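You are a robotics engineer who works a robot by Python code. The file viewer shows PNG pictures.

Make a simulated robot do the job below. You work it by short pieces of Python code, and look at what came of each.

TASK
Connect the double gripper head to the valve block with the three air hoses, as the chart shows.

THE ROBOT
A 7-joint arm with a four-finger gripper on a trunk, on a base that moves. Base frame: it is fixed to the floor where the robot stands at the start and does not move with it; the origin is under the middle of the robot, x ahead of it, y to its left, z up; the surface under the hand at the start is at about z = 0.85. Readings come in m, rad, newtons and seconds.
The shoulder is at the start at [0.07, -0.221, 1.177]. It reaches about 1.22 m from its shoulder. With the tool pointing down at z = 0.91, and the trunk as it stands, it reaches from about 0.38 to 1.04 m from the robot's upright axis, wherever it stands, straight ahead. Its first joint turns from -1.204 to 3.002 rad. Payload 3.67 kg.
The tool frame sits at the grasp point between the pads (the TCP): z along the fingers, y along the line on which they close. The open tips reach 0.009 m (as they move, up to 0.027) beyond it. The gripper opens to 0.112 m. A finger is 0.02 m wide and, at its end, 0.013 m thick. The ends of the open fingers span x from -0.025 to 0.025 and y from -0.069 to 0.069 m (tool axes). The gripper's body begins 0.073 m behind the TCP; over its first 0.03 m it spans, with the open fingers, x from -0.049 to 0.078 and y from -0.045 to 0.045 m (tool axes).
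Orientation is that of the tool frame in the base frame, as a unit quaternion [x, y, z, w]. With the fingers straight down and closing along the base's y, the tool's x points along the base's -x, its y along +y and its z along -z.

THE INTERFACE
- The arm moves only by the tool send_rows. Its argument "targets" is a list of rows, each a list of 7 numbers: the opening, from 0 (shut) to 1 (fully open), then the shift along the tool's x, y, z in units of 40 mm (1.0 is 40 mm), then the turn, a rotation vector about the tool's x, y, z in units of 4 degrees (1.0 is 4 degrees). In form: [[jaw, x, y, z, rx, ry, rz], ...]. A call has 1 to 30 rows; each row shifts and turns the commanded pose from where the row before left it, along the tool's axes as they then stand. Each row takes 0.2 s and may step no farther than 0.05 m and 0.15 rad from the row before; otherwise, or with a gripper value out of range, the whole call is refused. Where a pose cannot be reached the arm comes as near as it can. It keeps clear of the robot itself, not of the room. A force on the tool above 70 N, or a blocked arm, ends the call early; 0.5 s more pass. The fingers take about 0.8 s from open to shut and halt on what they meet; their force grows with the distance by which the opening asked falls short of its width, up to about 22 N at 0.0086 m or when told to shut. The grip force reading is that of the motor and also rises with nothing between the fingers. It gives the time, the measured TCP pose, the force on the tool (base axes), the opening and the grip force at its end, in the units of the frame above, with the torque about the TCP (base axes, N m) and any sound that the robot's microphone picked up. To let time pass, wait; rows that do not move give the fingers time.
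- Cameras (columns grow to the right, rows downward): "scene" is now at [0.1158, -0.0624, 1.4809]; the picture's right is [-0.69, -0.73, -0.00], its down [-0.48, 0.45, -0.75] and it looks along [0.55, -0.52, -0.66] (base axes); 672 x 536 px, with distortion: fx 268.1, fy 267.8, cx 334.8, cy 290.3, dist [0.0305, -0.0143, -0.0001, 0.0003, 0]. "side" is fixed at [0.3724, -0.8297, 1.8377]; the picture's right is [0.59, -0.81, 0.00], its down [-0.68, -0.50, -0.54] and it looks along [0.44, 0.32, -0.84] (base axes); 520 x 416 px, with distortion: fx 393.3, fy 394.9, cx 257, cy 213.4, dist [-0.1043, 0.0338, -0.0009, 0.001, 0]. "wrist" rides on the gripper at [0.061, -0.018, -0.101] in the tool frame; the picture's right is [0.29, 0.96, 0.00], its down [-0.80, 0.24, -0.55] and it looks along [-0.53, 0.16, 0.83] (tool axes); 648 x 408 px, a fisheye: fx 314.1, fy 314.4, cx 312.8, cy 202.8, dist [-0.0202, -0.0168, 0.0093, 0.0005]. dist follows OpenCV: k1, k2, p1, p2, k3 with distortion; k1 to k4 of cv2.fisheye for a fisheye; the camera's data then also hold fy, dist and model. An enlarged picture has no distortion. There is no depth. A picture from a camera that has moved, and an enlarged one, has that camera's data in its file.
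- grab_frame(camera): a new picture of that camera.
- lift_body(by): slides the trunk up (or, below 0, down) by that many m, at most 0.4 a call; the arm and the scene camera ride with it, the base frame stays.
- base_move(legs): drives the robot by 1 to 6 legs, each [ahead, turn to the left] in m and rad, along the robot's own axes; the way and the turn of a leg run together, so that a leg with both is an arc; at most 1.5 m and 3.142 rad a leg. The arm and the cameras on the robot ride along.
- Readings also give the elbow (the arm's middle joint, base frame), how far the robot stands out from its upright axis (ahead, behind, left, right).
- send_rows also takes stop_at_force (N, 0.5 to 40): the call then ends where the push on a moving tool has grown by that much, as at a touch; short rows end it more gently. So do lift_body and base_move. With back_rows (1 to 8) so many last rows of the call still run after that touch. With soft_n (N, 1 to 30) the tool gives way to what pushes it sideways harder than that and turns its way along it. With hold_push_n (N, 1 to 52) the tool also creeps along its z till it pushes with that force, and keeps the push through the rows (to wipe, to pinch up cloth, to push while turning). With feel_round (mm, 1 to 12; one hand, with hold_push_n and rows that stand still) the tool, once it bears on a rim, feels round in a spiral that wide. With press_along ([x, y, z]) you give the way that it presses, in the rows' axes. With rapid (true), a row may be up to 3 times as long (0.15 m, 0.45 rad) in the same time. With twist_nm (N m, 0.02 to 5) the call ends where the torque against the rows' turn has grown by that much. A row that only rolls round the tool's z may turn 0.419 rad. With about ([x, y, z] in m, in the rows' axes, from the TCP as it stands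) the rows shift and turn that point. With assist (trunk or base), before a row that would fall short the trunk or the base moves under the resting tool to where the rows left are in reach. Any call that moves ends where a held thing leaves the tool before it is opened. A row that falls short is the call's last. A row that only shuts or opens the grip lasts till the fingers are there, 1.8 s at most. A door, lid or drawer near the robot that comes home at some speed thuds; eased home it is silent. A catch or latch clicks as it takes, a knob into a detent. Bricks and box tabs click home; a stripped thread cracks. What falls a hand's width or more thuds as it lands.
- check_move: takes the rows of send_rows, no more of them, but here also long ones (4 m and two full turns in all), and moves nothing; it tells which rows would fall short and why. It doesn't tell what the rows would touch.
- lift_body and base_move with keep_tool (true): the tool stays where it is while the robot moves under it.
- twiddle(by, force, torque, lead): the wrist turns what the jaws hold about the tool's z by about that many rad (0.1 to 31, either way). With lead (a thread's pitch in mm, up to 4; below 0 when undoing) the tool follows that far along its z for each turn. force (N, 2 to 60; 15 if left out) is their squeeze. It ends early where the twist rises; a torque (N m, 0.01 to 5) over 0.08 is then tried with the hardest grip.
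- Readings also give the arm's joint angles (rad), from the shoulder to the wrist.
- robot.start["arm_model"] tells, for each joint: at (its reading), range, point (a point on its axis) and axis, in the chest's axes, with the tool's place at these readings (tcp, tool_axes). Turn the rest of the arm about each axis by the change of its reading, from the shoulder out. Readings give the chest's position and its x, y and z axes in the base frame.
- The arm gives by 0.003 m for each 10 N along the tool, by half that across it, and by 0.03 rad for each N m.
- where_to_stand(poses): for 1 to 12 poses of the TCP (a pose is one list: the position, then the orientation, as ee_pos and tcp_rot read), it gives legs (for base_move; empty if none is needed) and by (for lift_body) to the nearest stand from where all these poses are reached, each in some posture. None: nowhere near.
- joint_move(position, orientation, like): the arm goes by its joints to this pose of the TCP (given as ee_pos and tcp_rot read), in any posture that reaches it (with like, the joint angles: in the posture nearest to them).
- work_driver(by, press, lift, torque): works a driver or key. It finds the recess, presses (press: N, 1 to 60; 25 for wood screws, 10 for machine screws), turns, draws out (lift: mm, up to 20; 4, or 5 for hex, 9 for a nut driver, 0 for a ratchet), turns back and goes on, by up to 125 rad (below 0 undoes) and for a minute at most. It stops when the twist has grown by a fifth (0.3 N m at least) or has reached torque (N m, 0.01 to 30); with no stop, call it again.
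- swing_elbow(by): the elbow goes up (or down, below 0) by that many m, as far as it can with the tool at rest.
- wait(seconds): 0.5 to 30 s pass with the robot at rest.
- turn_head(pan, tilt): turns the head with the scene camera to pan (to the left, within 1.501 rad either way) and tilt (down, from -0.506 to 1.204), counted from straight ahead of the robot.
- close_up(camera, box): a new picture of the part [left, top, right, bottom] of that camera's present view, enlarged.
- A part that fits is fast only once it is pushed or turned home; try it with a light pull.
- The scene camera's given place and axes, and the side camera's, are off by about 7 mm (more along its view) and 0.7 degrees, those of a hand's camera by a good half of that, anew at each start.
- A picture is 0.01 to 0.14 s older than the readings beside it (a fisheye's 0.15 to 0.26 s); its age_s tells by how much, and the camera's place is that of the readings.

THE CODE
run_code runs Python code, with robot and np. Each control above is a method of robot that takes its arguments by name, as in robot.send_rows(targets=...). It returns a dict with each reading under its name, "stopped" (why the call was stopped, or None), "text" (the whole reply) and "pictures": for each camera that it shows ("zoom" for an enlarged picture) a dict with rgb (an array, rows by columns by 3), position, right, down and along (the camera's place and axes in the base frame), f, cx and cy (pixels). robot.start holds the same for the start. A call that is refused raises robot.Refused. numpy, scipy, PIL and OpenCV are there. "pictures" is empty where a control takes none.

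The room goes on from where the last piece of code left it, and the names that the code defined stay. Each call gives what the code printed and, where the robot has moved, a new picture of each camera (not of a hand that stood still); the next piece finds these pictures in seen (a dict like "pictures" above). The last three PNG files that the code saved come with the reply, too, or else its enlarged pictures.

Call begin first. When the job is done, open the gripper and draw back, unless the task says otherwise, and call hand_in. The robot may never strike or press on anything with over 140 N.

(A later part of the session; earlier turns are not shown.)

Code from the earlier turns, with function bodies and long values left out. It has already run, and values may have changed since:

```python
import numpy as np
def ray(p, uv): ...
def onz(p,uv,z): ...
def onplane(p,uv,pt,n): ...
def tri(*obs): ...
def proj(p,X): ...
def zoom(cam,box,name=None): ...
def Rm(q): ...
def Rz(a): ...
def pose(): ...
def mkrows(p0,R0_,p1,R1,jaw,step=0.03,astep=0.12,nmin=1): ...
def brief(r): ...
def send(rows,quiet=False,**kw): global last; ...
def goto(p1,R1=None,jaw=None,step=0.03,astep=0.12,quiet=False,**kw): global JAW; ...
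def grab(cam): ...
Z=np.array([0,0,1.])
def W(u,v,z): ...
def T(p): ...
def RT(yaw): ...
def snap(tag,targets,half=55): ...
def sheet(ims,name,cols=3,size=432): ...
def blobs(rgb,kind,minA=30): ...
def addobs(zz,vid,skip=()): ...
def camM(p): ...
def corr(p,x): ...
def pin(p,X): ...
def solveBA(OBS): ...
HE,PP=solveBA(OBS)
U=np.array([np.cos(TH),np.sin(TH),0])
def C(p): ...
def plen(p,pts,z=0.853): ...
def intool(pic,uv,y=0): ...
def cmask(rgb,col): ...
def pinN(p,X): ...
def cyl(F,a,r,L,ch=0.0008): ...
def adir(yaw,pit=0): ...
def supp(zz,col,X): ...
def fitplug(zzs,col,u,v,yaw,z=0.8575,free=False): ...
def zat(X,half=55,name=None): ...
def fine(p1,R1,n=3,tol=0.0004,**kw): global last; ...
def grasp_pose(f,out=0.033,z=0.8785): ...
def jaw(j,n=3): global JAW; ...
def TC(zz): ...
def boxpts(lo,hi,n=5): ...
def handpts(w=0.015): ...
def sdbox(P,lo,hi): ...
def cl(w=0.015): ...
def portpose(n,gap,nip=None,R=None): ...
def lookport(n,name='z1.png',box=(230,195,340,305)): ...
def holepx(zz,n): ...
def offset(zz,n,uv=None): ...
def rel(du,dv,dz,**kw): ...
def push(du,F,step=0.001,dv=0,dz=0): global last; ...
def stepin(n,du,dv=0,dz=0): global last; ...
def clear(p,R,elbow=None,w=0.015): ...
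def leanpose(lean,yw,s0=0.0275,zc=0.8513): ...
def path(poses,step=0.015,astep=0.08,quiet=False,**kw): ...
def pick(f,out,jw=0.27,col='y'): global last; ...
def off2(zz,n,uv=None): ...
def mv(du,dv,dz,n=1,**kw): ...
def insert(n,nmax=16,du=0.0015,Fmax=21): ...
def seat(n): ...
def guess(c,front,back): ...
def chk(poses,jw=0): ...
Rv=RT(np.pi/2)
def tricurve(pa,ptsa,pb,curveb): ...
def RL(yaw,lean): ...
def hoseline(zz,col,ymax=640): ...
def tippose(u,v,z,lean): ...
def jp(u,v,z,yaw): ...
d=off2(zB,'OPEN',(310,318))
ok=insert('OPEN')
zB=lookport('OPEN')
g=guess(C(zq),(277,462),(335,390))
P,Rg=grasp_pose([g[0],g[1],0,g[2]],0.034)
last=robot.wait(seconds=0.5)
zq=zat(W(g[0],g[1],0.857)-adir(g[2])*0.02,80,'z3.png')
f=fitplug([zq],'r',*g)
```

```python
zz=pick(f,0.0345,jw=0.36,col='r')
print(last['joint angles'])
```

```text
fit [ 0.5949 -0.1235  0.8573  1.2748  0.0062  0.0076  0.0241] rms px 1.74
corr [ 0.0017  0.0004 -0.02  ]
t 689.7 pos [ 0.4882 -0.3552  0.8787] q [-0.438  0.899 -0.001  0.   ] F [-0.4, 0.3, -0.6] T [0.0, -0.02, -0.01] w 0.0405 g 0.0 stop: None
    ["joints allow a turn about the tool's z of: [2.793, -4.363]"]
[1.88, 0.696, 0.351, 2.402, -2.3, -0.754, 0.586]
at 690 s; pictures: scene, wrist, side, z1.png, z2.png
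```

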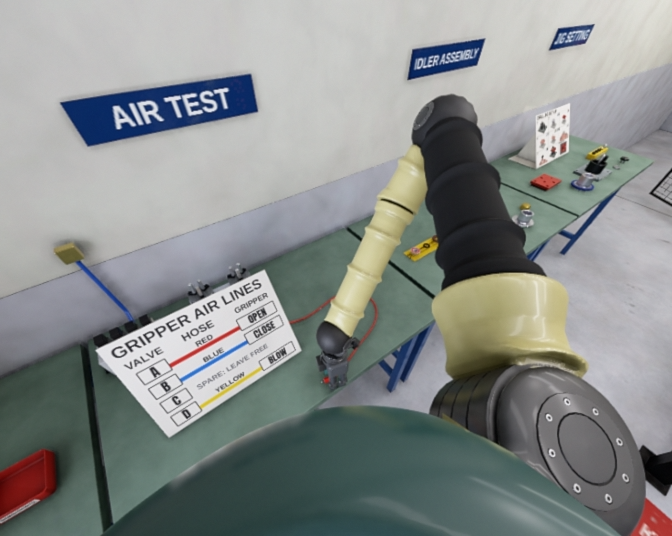

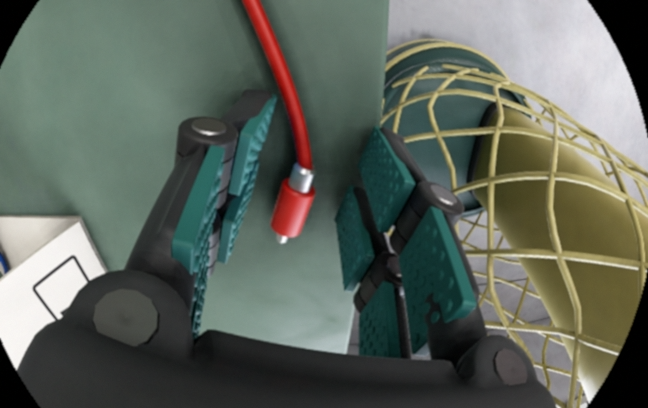

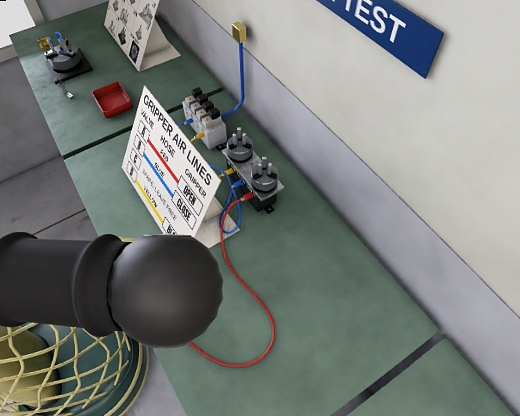

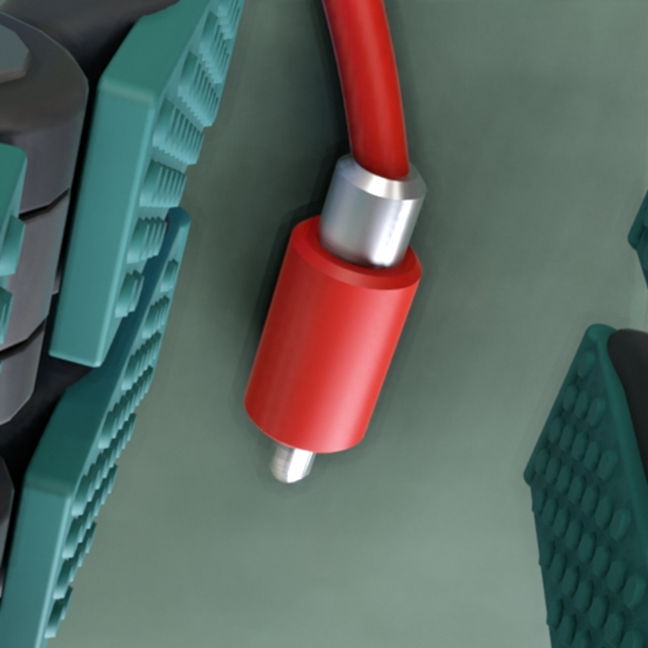

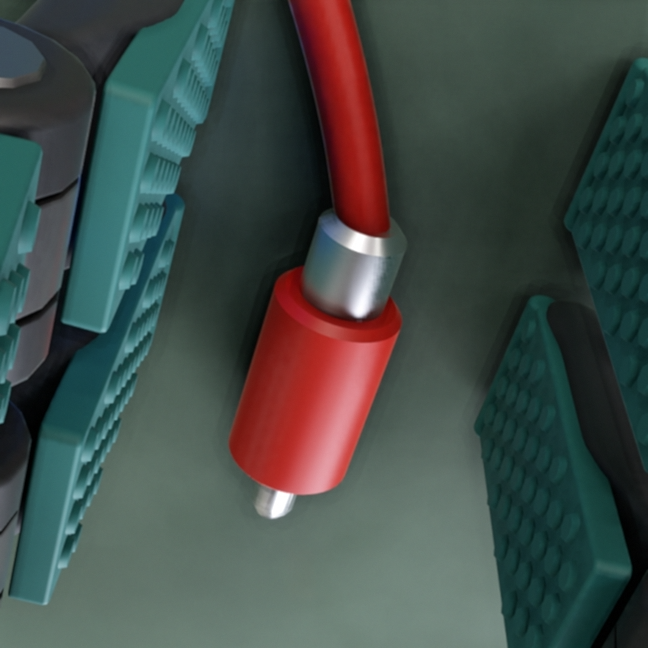

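```python
z_a=pose()[0][2]
jaw(0.27,2); jaw(0.2,2); jaw(0.16,2); z_b=pose()[0][2]; jaw(0.0,4); zgrip=np.mean([z_a,z_b,pose()[0][2]]); print(zgrip)
zg=zoom('wrist',[235,150,355,270],'z0.png')
goto(pose()[0]+Z*0.06+U*0.02,step=0.01)
zg2=zoom('wrist',[235,150,355,270],'z1.png')
ps=[(W(0.68,-0.22,0.98),RT(1.3)),(W(0.82,-0.24,1.0),RT(1.3)),(W(0.94,-0.19,0.985),RT(1.5))]
for pk,Rk in ps: print(T(pk),clear(pk,Rk)[:2])
path(ps,step=0.012); cl()
last=robot.wait(seconds=0.5); print(last['joint angles'])
```

```text
t 690.4 pos [ 0.4887 -0.3555  0.8788] q [-0.438  0.899 -0.001  0.003] F [-0.6, 0.0, -0.3] T [0.01, 0.02, -0.03] w 0.0303 g 0.0 stop: None
    ['mean force: [0.11, 0.34, -0.09]', "joints allow a turn about the tool's z of: [2.793, -4.363]"]
t 691.4 pos [ 0.4887 -0.3553  0.8791] q [-0.438  0.899 -0.001  0.003] F [0.5, 0.3, -0.2] T [0.01, -0.01, -0.01] w 0.0231 g 0.1 stop: None
    ['mean force: [-0.31, -0.2, -0.28]', "joints allow a turn about the tool's z of: [2.793, -4.363]"]
t 692.4 pos [ 0.4898 -0.3561  0.8798] q [-0.438  0.899 -0.002  0.003] F [-0.1, -0.3, 0.6] T [-0.03, 0.03, 0.01] w 0.0175 g 0.1 stop: None
    ['mean force: [0.16, -0.17, -0.16]', "joints allow a turn about the tool's z of: [2.793, -4.363]"]
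t 693.7 pos [ 0.4897 -0.3557  0.8783] q [-0.438  0.899 -0.002  0.003] F [-0.1, -0.3, -0.4] T [-0.01, -0.03, 0.04] w 0.0148 g 21.6 stop: None
    ['mean force: [-0.07, 0.18, 0.14]', "joints allow a turn about the tool's z of: [2.793, -4.363]"]
0.8789333333333333
t 695.5 pos [ 0.5071 -0.3624  0.9392] q [-0.439  0.899 -0.003  0.003] F [0.0, 0.7, -0.6] T [0.02, -0.03, -0.01] w 0.0148 g 21.8 stop: None
    ["joints allow a turn about the tool's z of: [2.793, -4.363]"]
[ 0.68 -0.22  0.98] [(109, 'fing', 'chart'), (113, 'knuck', 'chart')]
[ 0.82 -0.24  1.  ] [(79, 'box', 'chart'), (90, 'knuck', 'chart')]
[ 0.94  -0.19   0.985] [(44, 'body', 'chart'), (51, 'box', 'chart')]
t 703.0 pos [ 0.8073 -0.5195  0.9843] q [-0.533  0.846 -0.001  0.002] F [1.1, -0.4, -1.3] T [-0.03, -0.02, 0.01] w 0.0148 g 21.5 stop: None
    ["joints allow a turn about the tool's z of: [5.411, -2.269]"]
at [ 0.9403 -0.1934  0.9843] clear [(48, 'body', 'chart'), (53, 'box', 'chart'), (58, 'fl', 'chart'), (67, 'knuck', 'chart')] elbow [ 0.668  -0.3949  1.547 ]
[2.033, 0.557, 0.482, 1.719, -1.159, -0.745, -0.754]
at 703 s; pictures: scene, wrist, side, z0.png, z1.png
```

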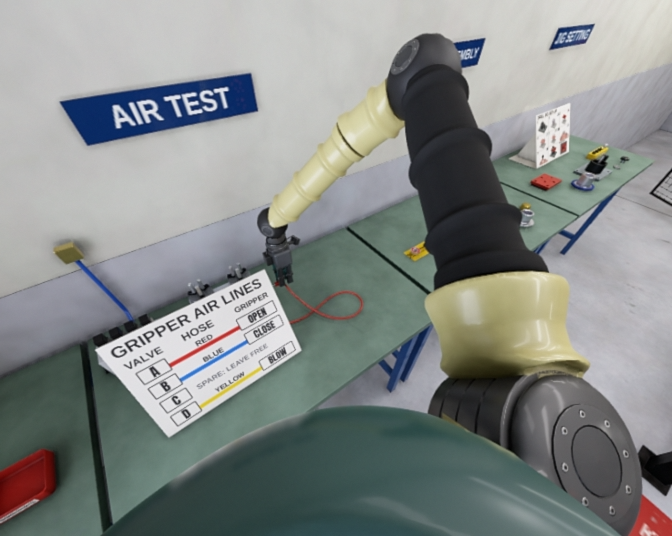

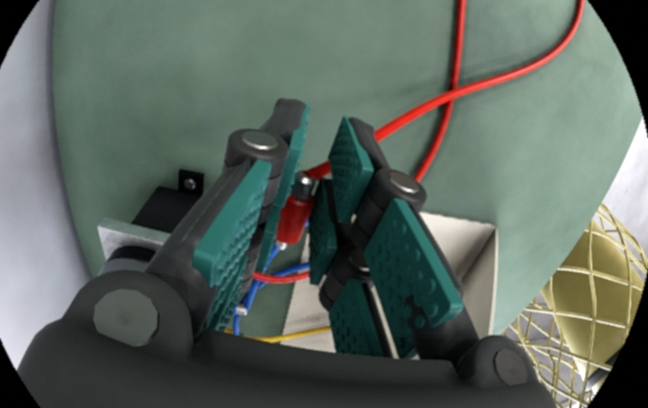

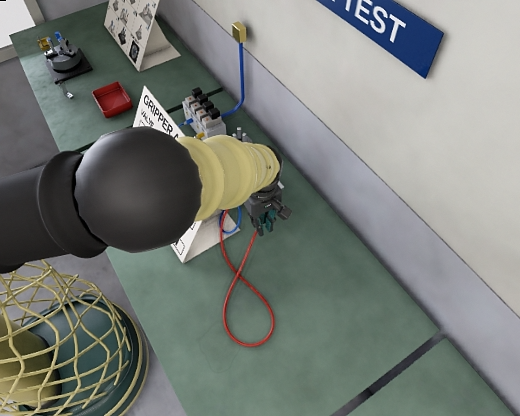

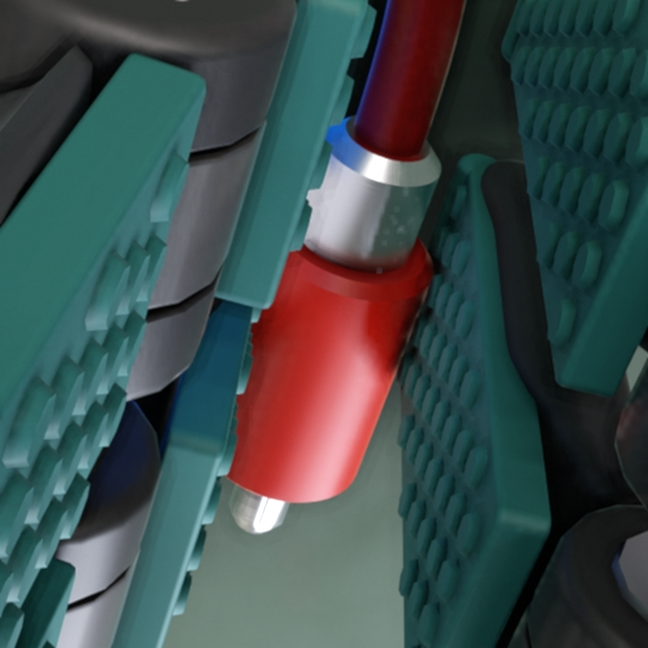

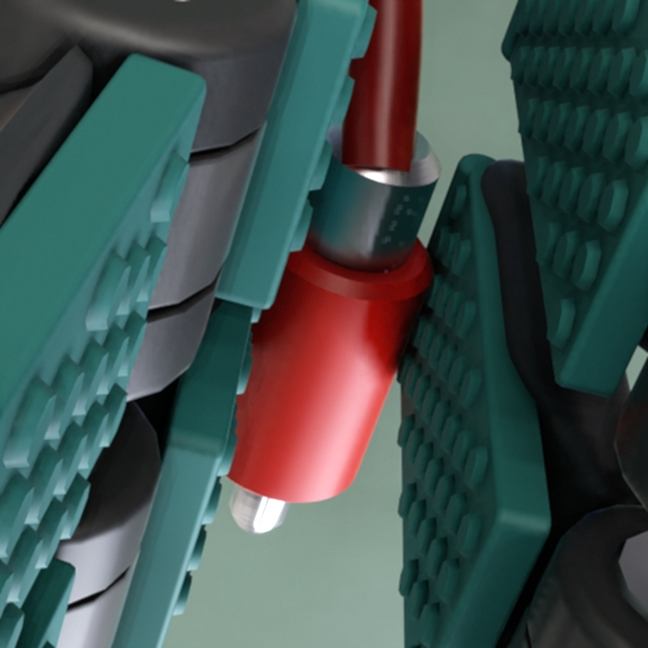

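```python
NIP=onz(TC(zg2),(257,506),0.0214); print(NIP)
ps=[(W(0.945,-0.12,0.99),Rv),(W(0.945,0.05,0.99),Rv)]
for pk,Rk in ps: print(T(pk),clear(pk,Rk)[:2])
path(ps,step=0.01,stop_at_force=3); cl()
last=robot.wait(seconds=0.5); brief(last)
zoom('side',[180,140,320,330],'z3.png')
```

```text
[-0.0446  0.0005  0.0214]
[ 0.945 -0.12   0.99 ] [(19, 'body', 'chart'), (22, 'knuck', 'chuckR')]
[0.945 0.05  0.99 ] [(15, 'knuck', 'baseL'), (18, 'knuck', 'chuckL')]
t 713.7 pos [ 0.9002 -0.2937  0.9897] q [-0.566  0.824 -0.001 -0.004] F [0.7, -0.8, 0.1] T [-0.04, -0.01, -0.01] w 0.0148 g 21.9 stop: None
    ["joints allow a turn about the tool's z of: [4.189, -2.443]"]
at [0.9455 0.0508 0.9897] clear [(15, 'knuck', 'baseL'), (17, 'knuck', 'chuckL'), (24, 'knuck', 'jawL'), (25, 'body', 'chart')] elbow [ 0.7379 -0.2278  1.5421]
t 714.2 pos [ 0.9    -0.2941  0.9897] q [-0.566  0.824 -0.001 -0.004] F [0.8, -0.8, 0.2] T [-0.01, 0.0, 0.04] w 0.0148 g 22.0 stop: None
    ['mean force: [0.24, -0.2, -0.15]']
at 714 s; pictures: scene, wrist, side, z3.png
```

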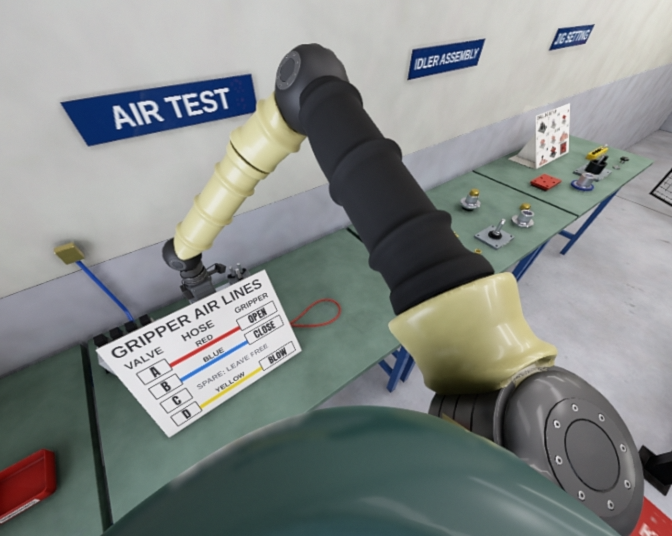

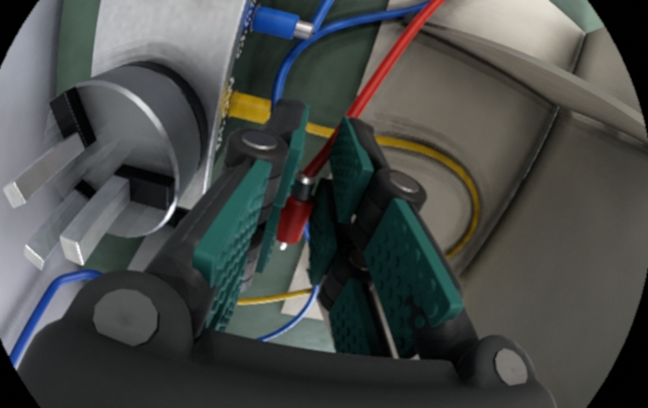

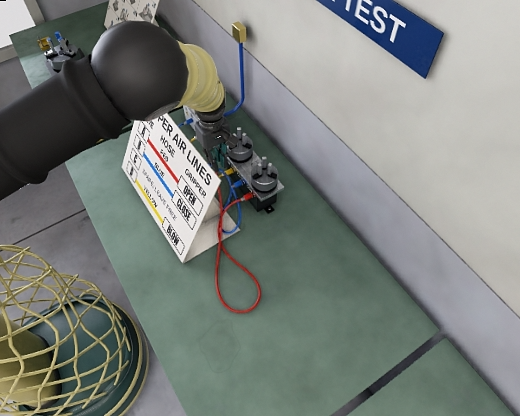

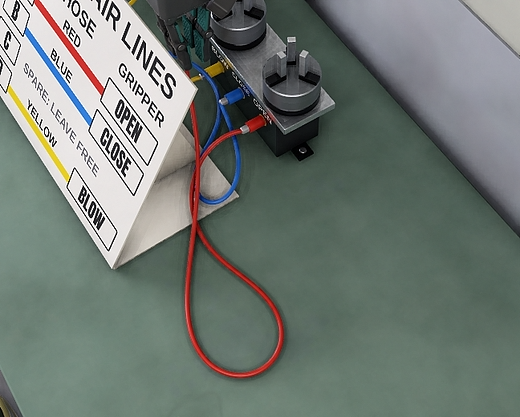

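```python
path([(W(0.942,0.22,0.985),Rv)],step=0.01,stop_at_force=3); cl()
zoom('side',[170,110,310,310],'z2.png')
if not last['stopped']:
    path([(W(0.938,0.365,0.98),Rv)],step=0.01,stop_at_force=3); cl()
last=robot.wait(seconds=0.5); brief(last); print(last['joint angles'])
zoom('side',[160,90,300,300],'z3.png')
```

```text
t 721.5 pos [ 0.9577 -0.1337  0.9852] q [-0.566  0.825  0.002  0.002] F [0.1, 1.2, -1.0] T [-0.03, 0.0, -0.04] w 0.0148 g 22.0 stop: None
    ["joints allow a turn about the tool's z of: [2.967, -2.618]"]
at [0.9415 0.2207 0.9852] clear [(26, 'body', 'chart'), (36, 'fing', 'pilot'), (39, 'fing', 'valve'), (39, 'knuck', 'pilot')] elbow [ 0.7551 -0.1008  1.5157]
t 727.7 pos [1.009  0.0013 0.9804] q [-0.567  0.824  0.003 -0.003] F [0.3, 0.6, 0.5] T [0.0, 0.01, 0.01] w 0.0148 g 21.7 stop: None
    ["joints allow a turn about the tool's z of: [3.665, -2.618]"]
at [0.9406 0.3651 0.9804] clear [(35, 'knuck', 'pilot'), (37, 'fing', 'pilot'), (37, 'fing', 'valve'), (41, 'knuck', 'coil')] elbow [0.7481 0.0156 1.4688]
t 728.2 pos [1.009  0.001  0.9804] q [-0.567  0.824  0.003 -0.002] F [0.0, -0.6, -0.5] T [-0.03, -0.01, 0.03] w 0.0148 g 21.9 stop: None
    ['mean force: [-0.03, -0.28, -0.49]']
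[1.806, -0.243, 0.805, 1.211, -0.951, -0.944, -0.436]
at 728 s; pictures: scene, wrist, side, z2.png, z3.png
```

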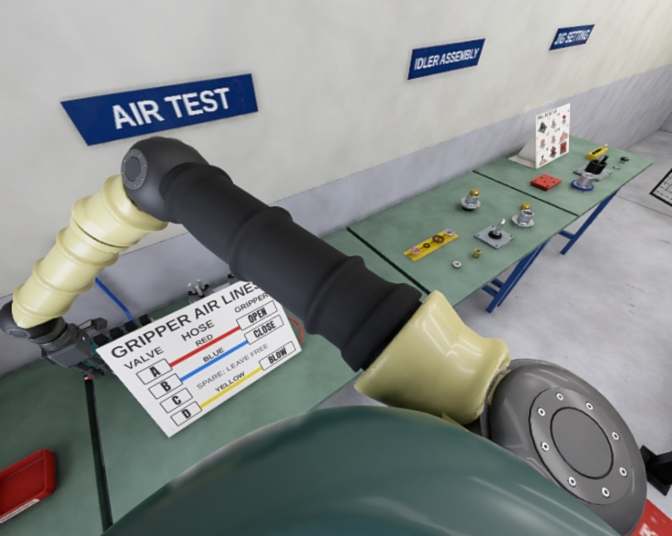

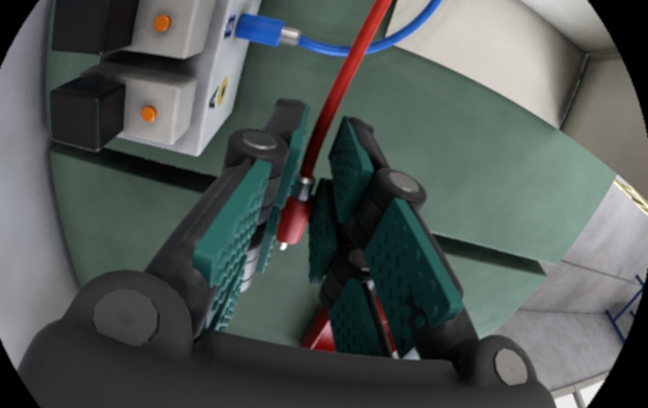

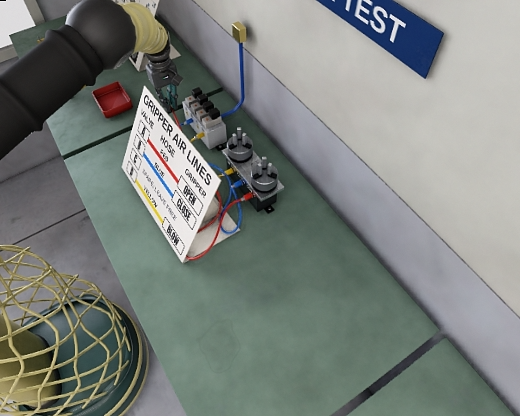

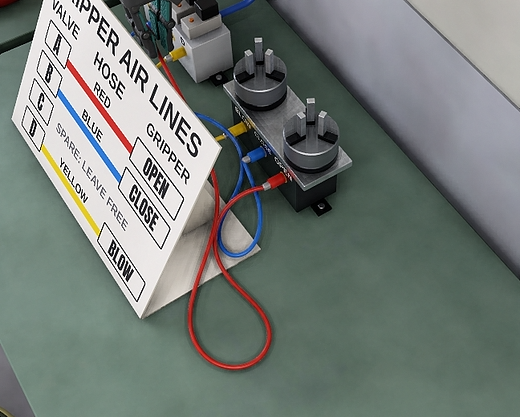

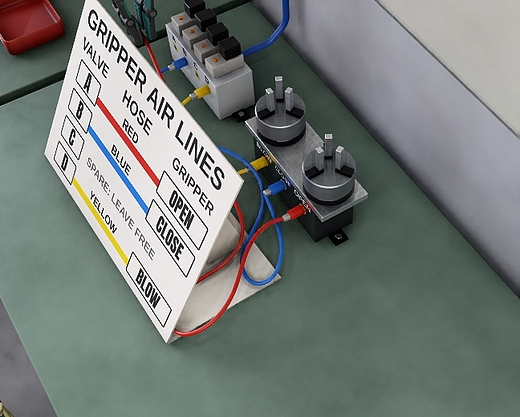

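```python
P,Rp=portpose('A',0.0055); Pt=T(P); print(Pt)
ps=[(W(0.935,0.395,0.945),Rv),(W(0.935,0.395,0.922),Rv),(W(0.933,0.39,0.922),RT(0.8)),(W(0.939,0.378,0.922),RT(0))]
for pk,Rk in ps: print(T(pk),clear(pk,Rk,W(0.745,0.03,1.44))[:3])
chk(ps+[(P,Rp)])
path(ps,step=0.008,astep=0.06,stop_at_force=3); cl()
if not last['stopped']:
    goto(P,Rp,step=0.004,stop_at_force=3); cl()
last=robot.wait(seconds=0.5); brief(last); print(last['joint angles'])
zB=lookport('A'); zoom('side',[150,80,290,280],'z3.png')
```

```text
[0.9405 0.361  0.9215]
[0.935 0.395 0.945] [(23, 'knuck', 'pilot'), (27, 'knuck', 'valve'), (37, 'fing', 'valve')]
[0.935 0.395 0.922] [(18, 'knuck', 'valve'), (23, 'knuck', 'pilot'), (34, 'forearm', 'chart')]
[0.933 0.39  0.922] [(12, 'knuck', 'valve'), (18, 'knuck', 'pilot'), (28, 'fing', 'valve')]
[0.939 0.378 0.922] [(27, 'knuck', 'valve'), (29, 'fing', 'valve'), (32, 'forearm', 'chart')]
9 every row is in reach
t 737.4 pos [1.0104 0.0155 0.9201] q [ 0.185  0.983 -0.001 -0.001] F [-0.4, -0.3, 0.6] T [-0.02, -0.01, 0.01] w 0.0148 g 22.0 stop: None
    ["joints allow a turn about the tool's z of: [1.92, -4.189]"]
at [0.9368 0.3789 0.9201] clear [(29, 'forearm', 'chart'), (29, 'knuck', 'valve'), (31, 'fing', 'valve'), (34, 'knuck', 'pilot')] elbow [0.7413 0.0455 1.43  ]
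t 738.9 pos [ 1.0074 -0.0043  0.9231] q [ 0.185  0.983 -0.001 -0.001] F [-0.4, -0.1, -0.6] T [0.01, 0.02, 0.01] w 0.0148 g 21.2 stop: None
    ["joints allow a turn about the tool's z of: [1.92, -4.189]"]
at [0.9411 0.3593 0.9231] clear [(25, 'knuck', 'valve'), (26, 'cam', 'chart'), (27, 'fing', 'valve'), (30, 'knuck', 'pilot')] elbow [0.7454 0.0355 1.4393]
t 739.4 pos [ 1.0087 -0.0046  0.9213] q [0.186 0.983 0.002 0.002] F [-0.7, 1.1, 0.3] T [0.02, 0.01, 0.03] w 0.0148 g 21.7 stop: None
    ['mean force: [0.35, -0.12, -0.34]']
[1.74, -0.284, 0.71, 1.166, -0.93, -0.853, 1.121]
pred port px [311.5842 326.8125] nip px [315.0121 279.7789]
at 739 s; pictures: scene, wrist, side, z1.png, z3.png
```

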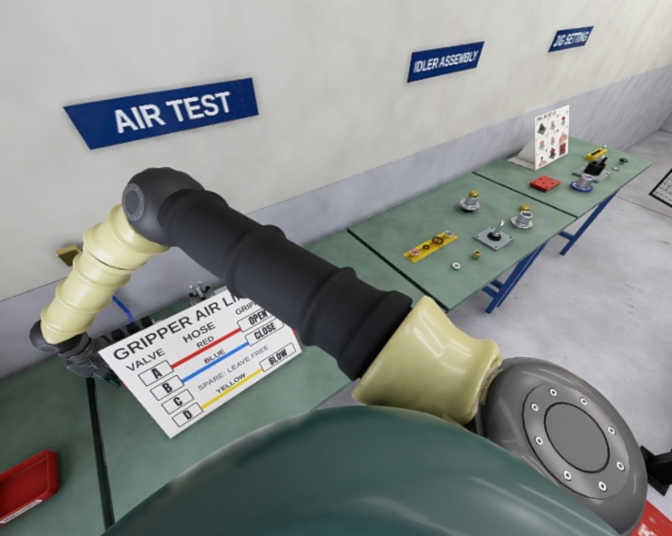

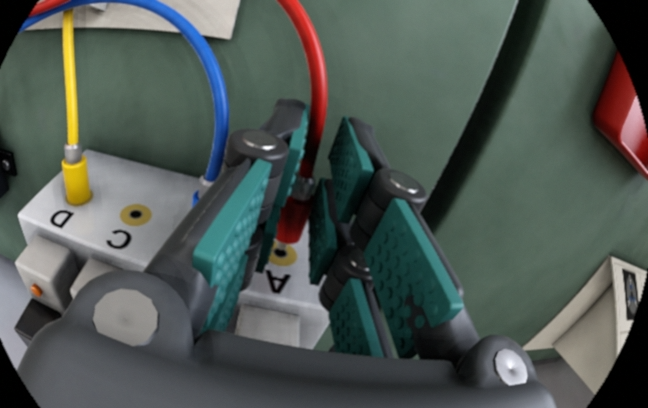

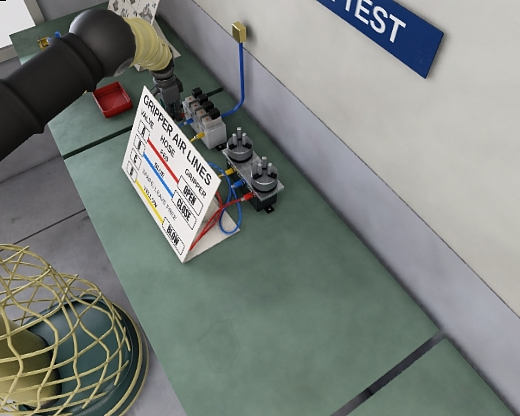

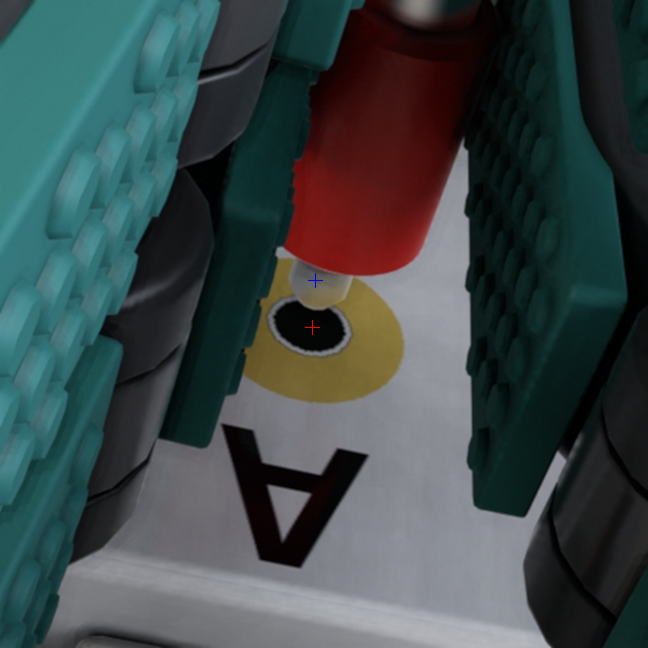

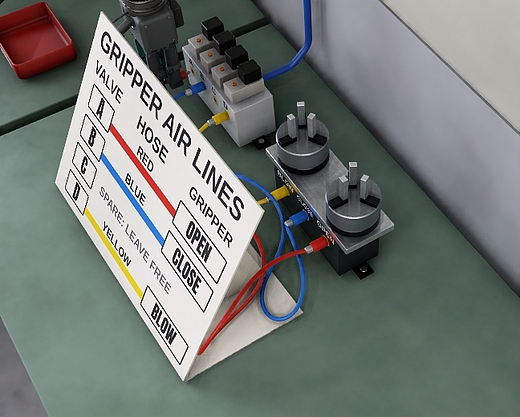

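```python
zB=lookport('A')
print(T(pose()[0]) if isinstance(pose(),tuple) else pose())
```

```text
pred port px [311.5842 326.8125] nip px [315.0121 279.7789]
[0.9425 0.3595 0.9213]
at 739 s; pictures: z1.png
```

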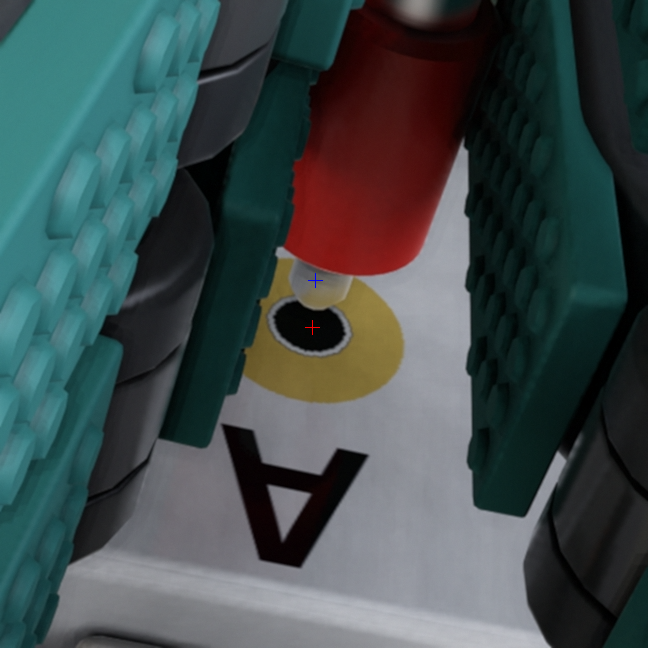

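```python
NIP=onz(TC(zB),(320,277),0.0214); print(NIP); d=off2(zB,'A',(309,324)); print(d)
mv(0.001,d[1],d[2]*0.6)
zB=lookport('A')
print(T(pose()[0]))
```

```text
[-0.0442  0.0008  0.0214]
by readings [0.0066 0.0013 0.0001] with picture [ 0.0062  0.0005 -0.0004]
[ 0.0062  0.0005 -0.0004]
pred port px [301.1325 324.9414] nip px [320. 277.]
[0.9421 0.361  0.9214]
at 740 s; pictures: scene, wrist, side, z1.png
```

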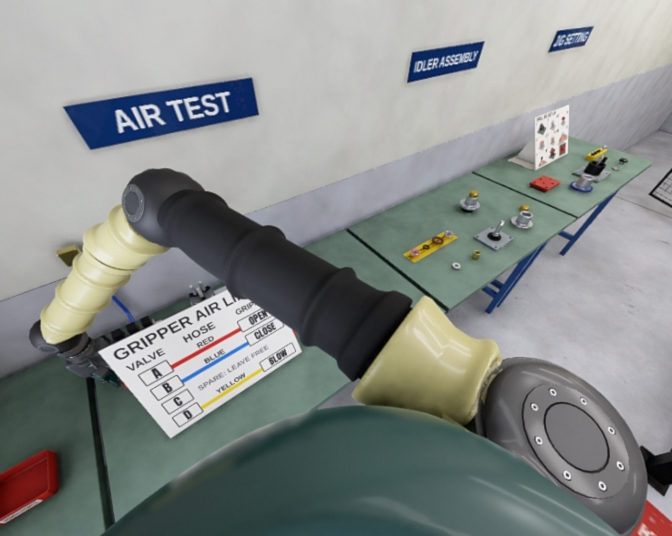

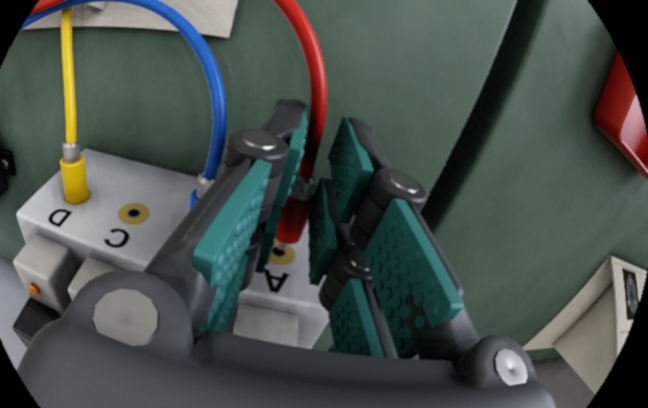

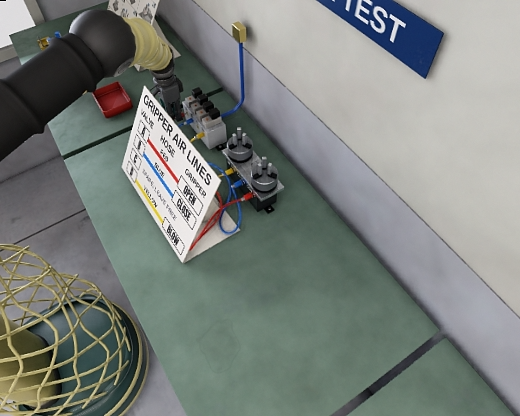

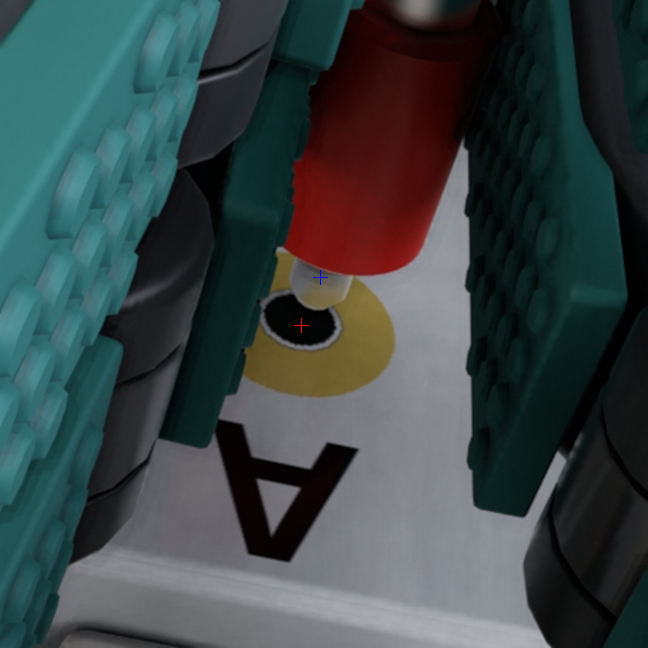

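```python
d=off2(zB,'A',(300,319)); print(d)
print(last['text'])
```

```text
by readings [ 0.007  -0.0002 -0.    ] with picture [ 0.0062 -0.0004 -0.0008]
[ 0.0062 -0.0004 -0.0008]
time_s: 740.0
ee_pos: [1.0089, -0.0031, 0.9214]
tcp_rot: [0.186, 0.983, 0.002, 0.002]
contact_force: [-0.4, 0.0, 0.4]
mean force: [0.1, -0.22, -0.21]
ft_torque: [-0.02, 0.01, 0.04]
gripper_width: 0.0148
grasp_force: 21.4
joint angles: [1.738, -0.286, 0.71, 1.161, -0.929, -0.855, 1.117]
elbow: [0.7111, -0.2376, 1.4383]
joints allow a turn about the tool's z of: [1.92, -4.189]
trunk travel left (down, up): [-0.833, 0.007]
robot x, y, heading: [0.2085, 0.0244, -0.384]
stands out: [0.812, 0.28, 0.346, 0.305]
chest position: [0.208, 0.0181, 1.3838]
chest axes: [[0.9271, -0.3748, -0.0003], [0.3748, 0.9271, -0.0001], [0.0003, 0.0, 1.0]]
head pan, tilt: [-0.6, 0.85]
at 740 s; pictures: none, as the robot has not moved
```

```python
stepin('A',0.0015,-0.0003,-0.0004)
ok=insert('A'); print(ok)
zB=lookport('A')
```

```text
TCP [0.9432 0.3598 0.9214] tip [-0.0032 -0.001   0.    ] F [ 0.  -0.1 -0.1] M [-0.   -0.02  0.01] w 0.0148 []
TCP [0.9442 0.3595 0.9217] tip [-0.0022 -0.0013  0.0003] F [ 0.3 -0.1  0.3] M [-0.02  0.02 -0.02] w 0.0148 []
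TCP [0.9453 0.3603 0.9225] tip [-0.0011 -0.0005  0.0012] F [-0.7 -1.1  0. ] M [-0.01  0.01 -0.01] w 0.0148 []
TCP [0.9457 0.3601 0.9227] tip [-0.0008 -0.0006  0.0012] F [-1.8  0.7 -1.7] M [0.05 0.12 0.05] w 0.0148 []
TCP [0.9487 0.3599 0.9216] tip [ 0.0023 -0.0007  0.0001] F [-4.7  0.6  0.1] M [0.01 0.12 0.05] w 0.0148 []
TCP [0.9482 0.3604 0.9218] tip [ 0.0018 -0.0003  0.0002] F [-7.   0.2  0.1] M [0.01 0.1  0.04] w 0.0148 []
TCP [0.9502 0.3604 0.9223] tip [ 0.0038 -0.0003  0.0009] F [-6.8  0.7  0.4] M [-0.02  0.19  0.02] w 0.0148 []
TCP [0.9507 0.3605 0.9224] tip [ 0.0043 -0.0003  0.001 ] F [-9.5 -0.5  1.3] M [ 0.02  0.14 -0.01] w 0.0148 []
TCP [0.9496 0.3589 0.9225] tip [ 0.0031 -0.002   0.0009] F [-11.8  -1.2   1.6] M [-0.02  0.19 -0.06] w 0.0148 []
TCP [0.9518 0.3606 0.9223] tip [ 0.0053 -0.0003  0.0006] F [-15.2  -2.4   2. ] M [-0.04  0.26 -0.1 ] w 0.0148 []
TCP [0.9548 0.3593 0.9215] tip [ 0.0083 -0.0016 -0.0001] F [-12.5  -2.5   1.8] M [-0.03  0.2  -0.1 ] w 0.0148 ['heard: snap']
True
pred port px [333.518  222.1099] nip px [320. 277.]
at 750 s; pictures: scene, wrist, side, z1.png
```

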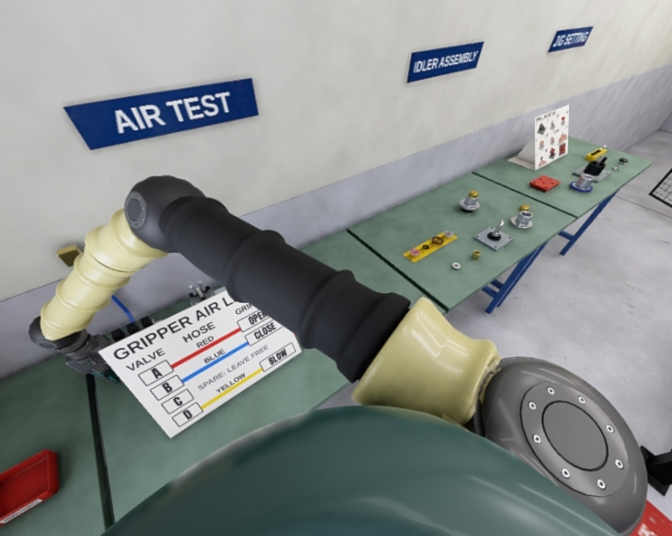

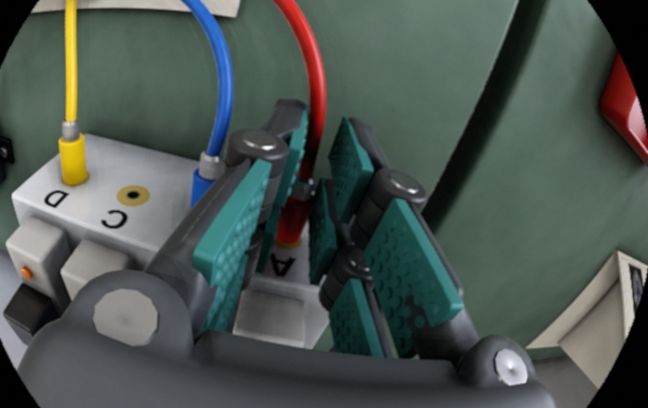

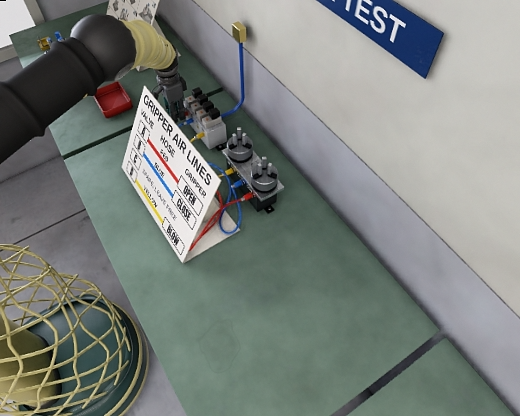

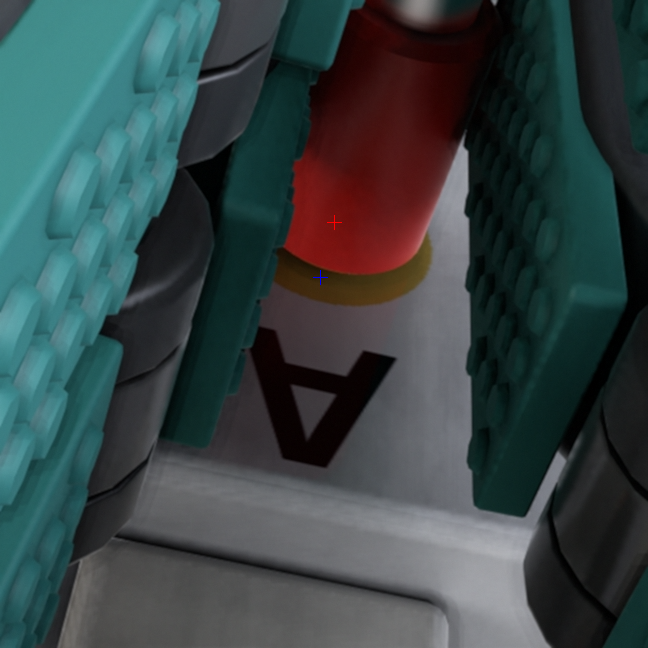

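```python
zz=seat('A')
```

```text
TCP [0.9551 0.36   0.9208] tip [ 0.0087 -0.0008 -0.0007] F [-11.7  -2.1   1.6] M [-0.03  0.2  -0.12] w 0.0148 []
TCP [0.9553 0.36   0.9208] tip [ 0.0088 -0.0009 -0.0008] F [-13.3  -2.1   1.5] M [-0.05  0.18 -0.07] w 0.0148 []
TCP [0.9553 0.36   0.9208] tip [ 0.0088 -0.0009 -0.0008] F [-13.9  -2.3   1.7] M [-0.05  0.24 -0.07] w 0.0148 []
TCP [0.9553 0.36   0.9208] tip [ 0.0088 -0.0009 -0.0008] F [-8.6 -1.8 -0.8] M [-0.02  0.19 -0.03] w 0.0148 []
TCP [0.9551 0.3598 0.9205] tip [ 0.0088 -0.0009 -0.0008] F [-1.6 -0.2  0.2] M [-0.02  0.1   0.02] w 0.0148 []
TCP [0.9551 0.3599 0.9204] tip [ 0.0088 -0.0009 -0.0008] F [ 0.6 -1.2  0.1] M [-0.03 -0.04 -0.04] w 0.0148 []
TCP [0.9551 0.3599 0.9204] tip [ 0.0087 -0.0007 -0.0009] F [ 3.6  0.4 -2. ] M [-0.01  0.02  0.  ] w 0.0148 []
TCP [0.9551 0.3599 0.9204] tip [ 0.0088 -0.0008 -0.0008] F [ 5.6 -0.2 -2.1] M [ 0.03 -0.07  0.03] w 0.0148 []
pred port px [349.271  213.9462] nip px [320. 277.]
TCP [0.9551 0.3598 0.9204] tip [ 0.0088 -0.0008 -0.0008] F [ 4.   0.3 -1.7] M [ 0.05 -0.04  0.02] w 0.0148 []
at 758 s; pictures: scene, wrist, side, z1.png
```

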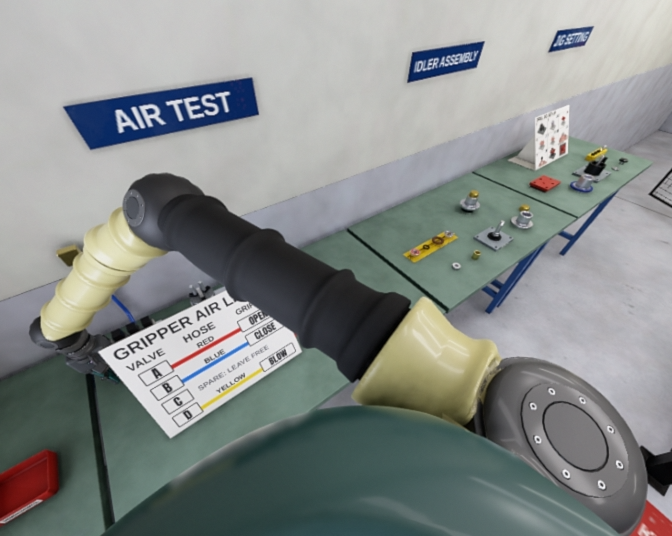

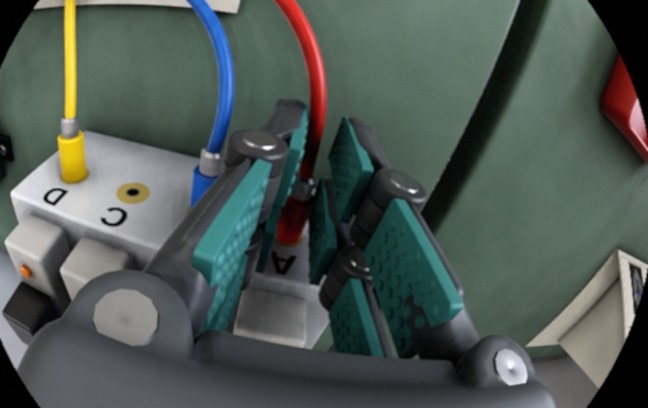

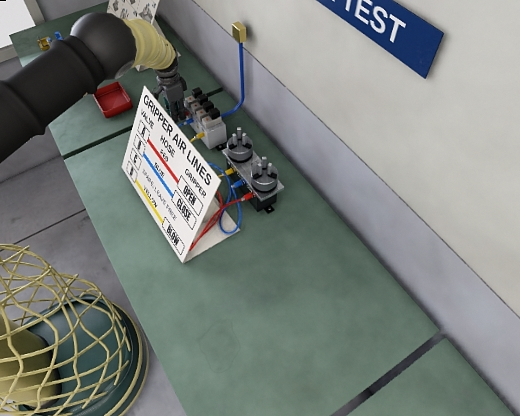

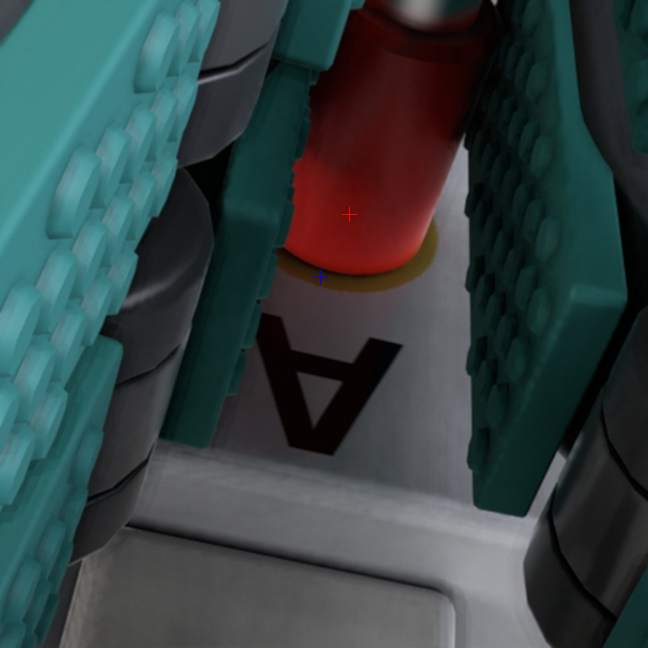

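```python
stepin('A',0.002)
jaw(0.22,4)
print(T(pose()[0]), last['gripper_width'])
goto(W(0.957,0.361,0.96),step=0.008,stop_at_force=4)
print(T(pose()[0]), last['stopped'])
```

```text
TCP [0.9552 0.3599 0.9205] tip [ 0.0088 -0.0008 -0.0008] F [-3.  -1.4  0.9] M [ 0.    0.04 -0.09] w 0.0148 []
t 760.1 pos [ 1.0209 -0.0079  0.9213] q [0.185 0.983 0.    0.003] F [0.3, 0.7, -0.2] T [0.0, -0.03, -0.01] w 0.025 g 0.0 stop: None
    ['mean force: [-0.39, -0.07, 0.29]', "joints allow a turn about the tool's z of: [2.094, -4.189]"]
[0.955  0.3609 0.9213] 0.025
t 762.1 pos [ 1.0227 -0.0096  0.9606] q [0.185 0.983 0.    0.003] F [0.3, -0.5, -0.1] T [0.01, -0.02, 0.03] w 0.025 g 0.1 stop: None
    ["joints allow a turn about the tool's z of: [2.094, -4.189]"]
[0.9573 0.3599 0.9606] None
at 762 s; pictures: scene, wrist, side
```

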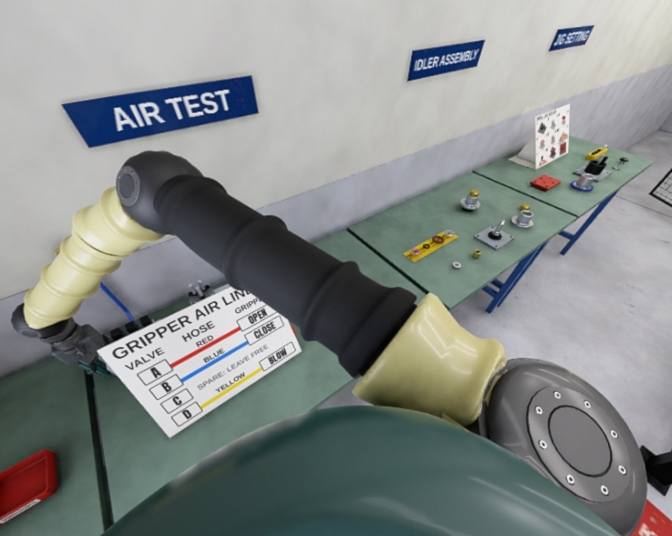

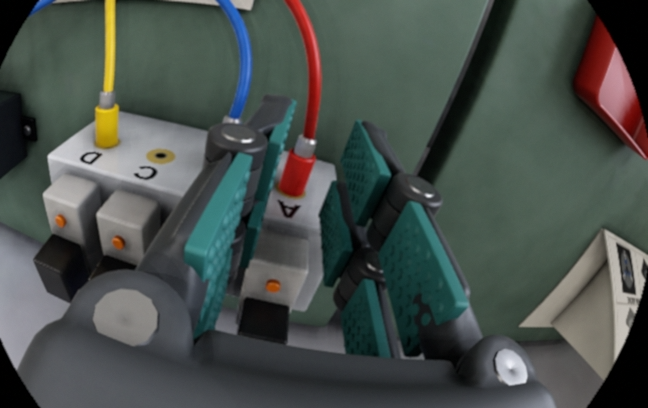

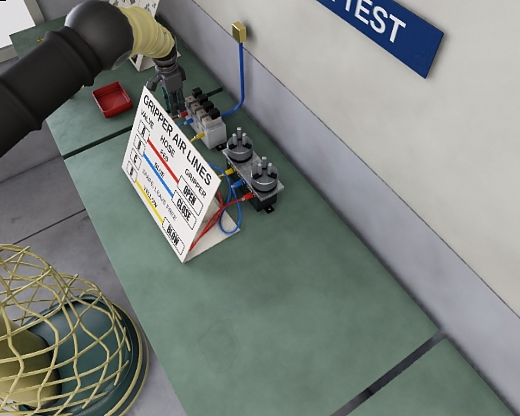

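```python
path([(W(0.963,0.365,0.99),RT(0)),(W(0.968,0.365,1.04),RT(0))],step=0.01,stop_at_force=5)
print(last['stopped'])
if not last['stopped']:
    goto(W(0.968,0.365,1.18),step=0.025)
    jaw(1.0,4)
    goto(W(0.968,0.30,1.18),step=0.025)
print(T(pose()[0]))
```

```text
t 765.7 pos [ 1.0353 -0.0092  1.0389] q [0.182 0.983 0.002 0.001] F [-0.2, 0.2, 0.0] T [0.04, -0.03, 0.01] w 0.025 g 0.1 stop: None
    ["joints allow a turn about the tool's z of: [2.094, -4.189]"]
None
t 767.3 pos [ 1.0351 -0.0066  1.1798] q [0.181 0.983 0.002 0.002] F [-0.5, -0.4, 0.3] T [-0.05, 0.0, -0.03] w 0.025 g 0.1 stop: None
    ["joints allow a turn about the tool's z of: [1.745, -4.189]"]
t 768.8 pos [ 1.035  -0.0069  1.1801] q [0.181 0.983 0.001 0.001] F [0.0, -0.2, -0.7] T [-0.03, -0.01, -0.02] w 0.1122 g 0.1 stop: None
    ['mean force: [0.02, -0.03, -0.08]', "joints allow a turn about the tool's z of: [1.745, -4.189]"]
t 770.0 pos [ 1.0111 -0.0709  1.1799] q [0.181 0.983 0.002 0.001] F [-0.2, 0.4, 0.3] T [0.01, 0.03, 0.02] w 0.1122 g 0.0 stop: None
    ["joints allow a turn about the tool's z of: [2.094, -4.189]"]
[0.9686 0.2986 1.1799]
at 770 s; pictures: scene, wrist, side
```

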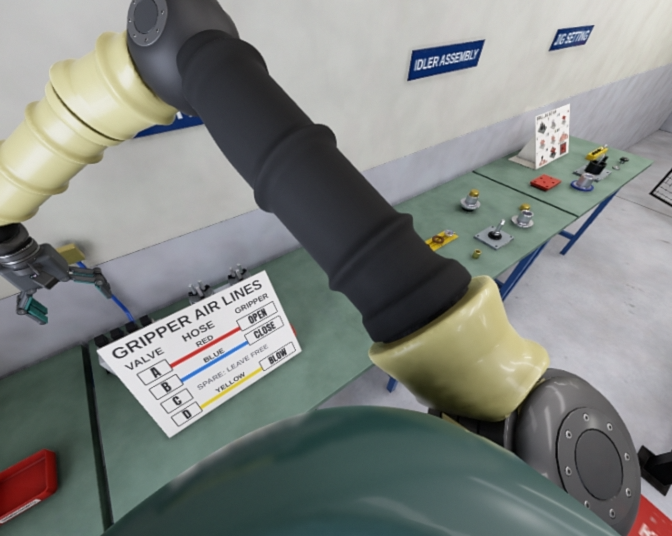

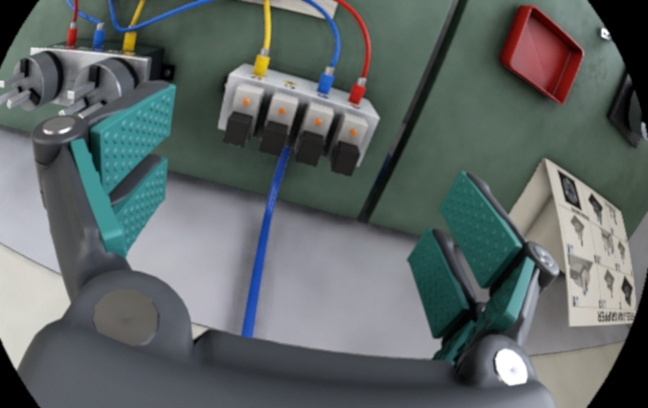

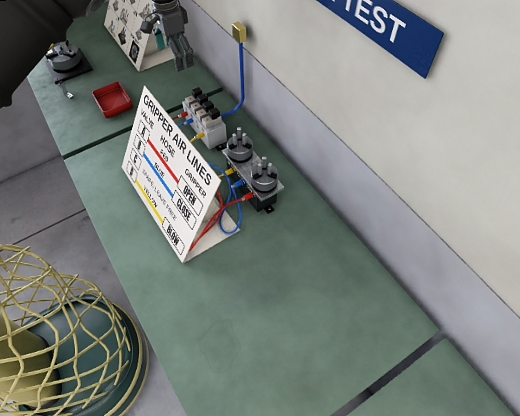

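```python
zoom('wrist',(230,0,390,150),'z1.png')
goto(W(0.968,0.03,1.19),step=0.025)
zat(PP['CLOSE'],85,'z2.png')
zoom('side',(165,100,295,260),'z3.png');
```

```text
t 772.7 pos [ 0.9113 -0.3236  1.1911] q [0.181 0.983 0.003 0.001] F [-0.6, -0.3, 0.8] T [0.03, -0.01, 0.0] w 0.1122 g 0.1 stop: None
    ["joints allow a turn about the tool's z of: [2.967, -4.014]"]
at 773 s; pictures: scene, wrist, side, z1.png, z2.png, z3.png
```

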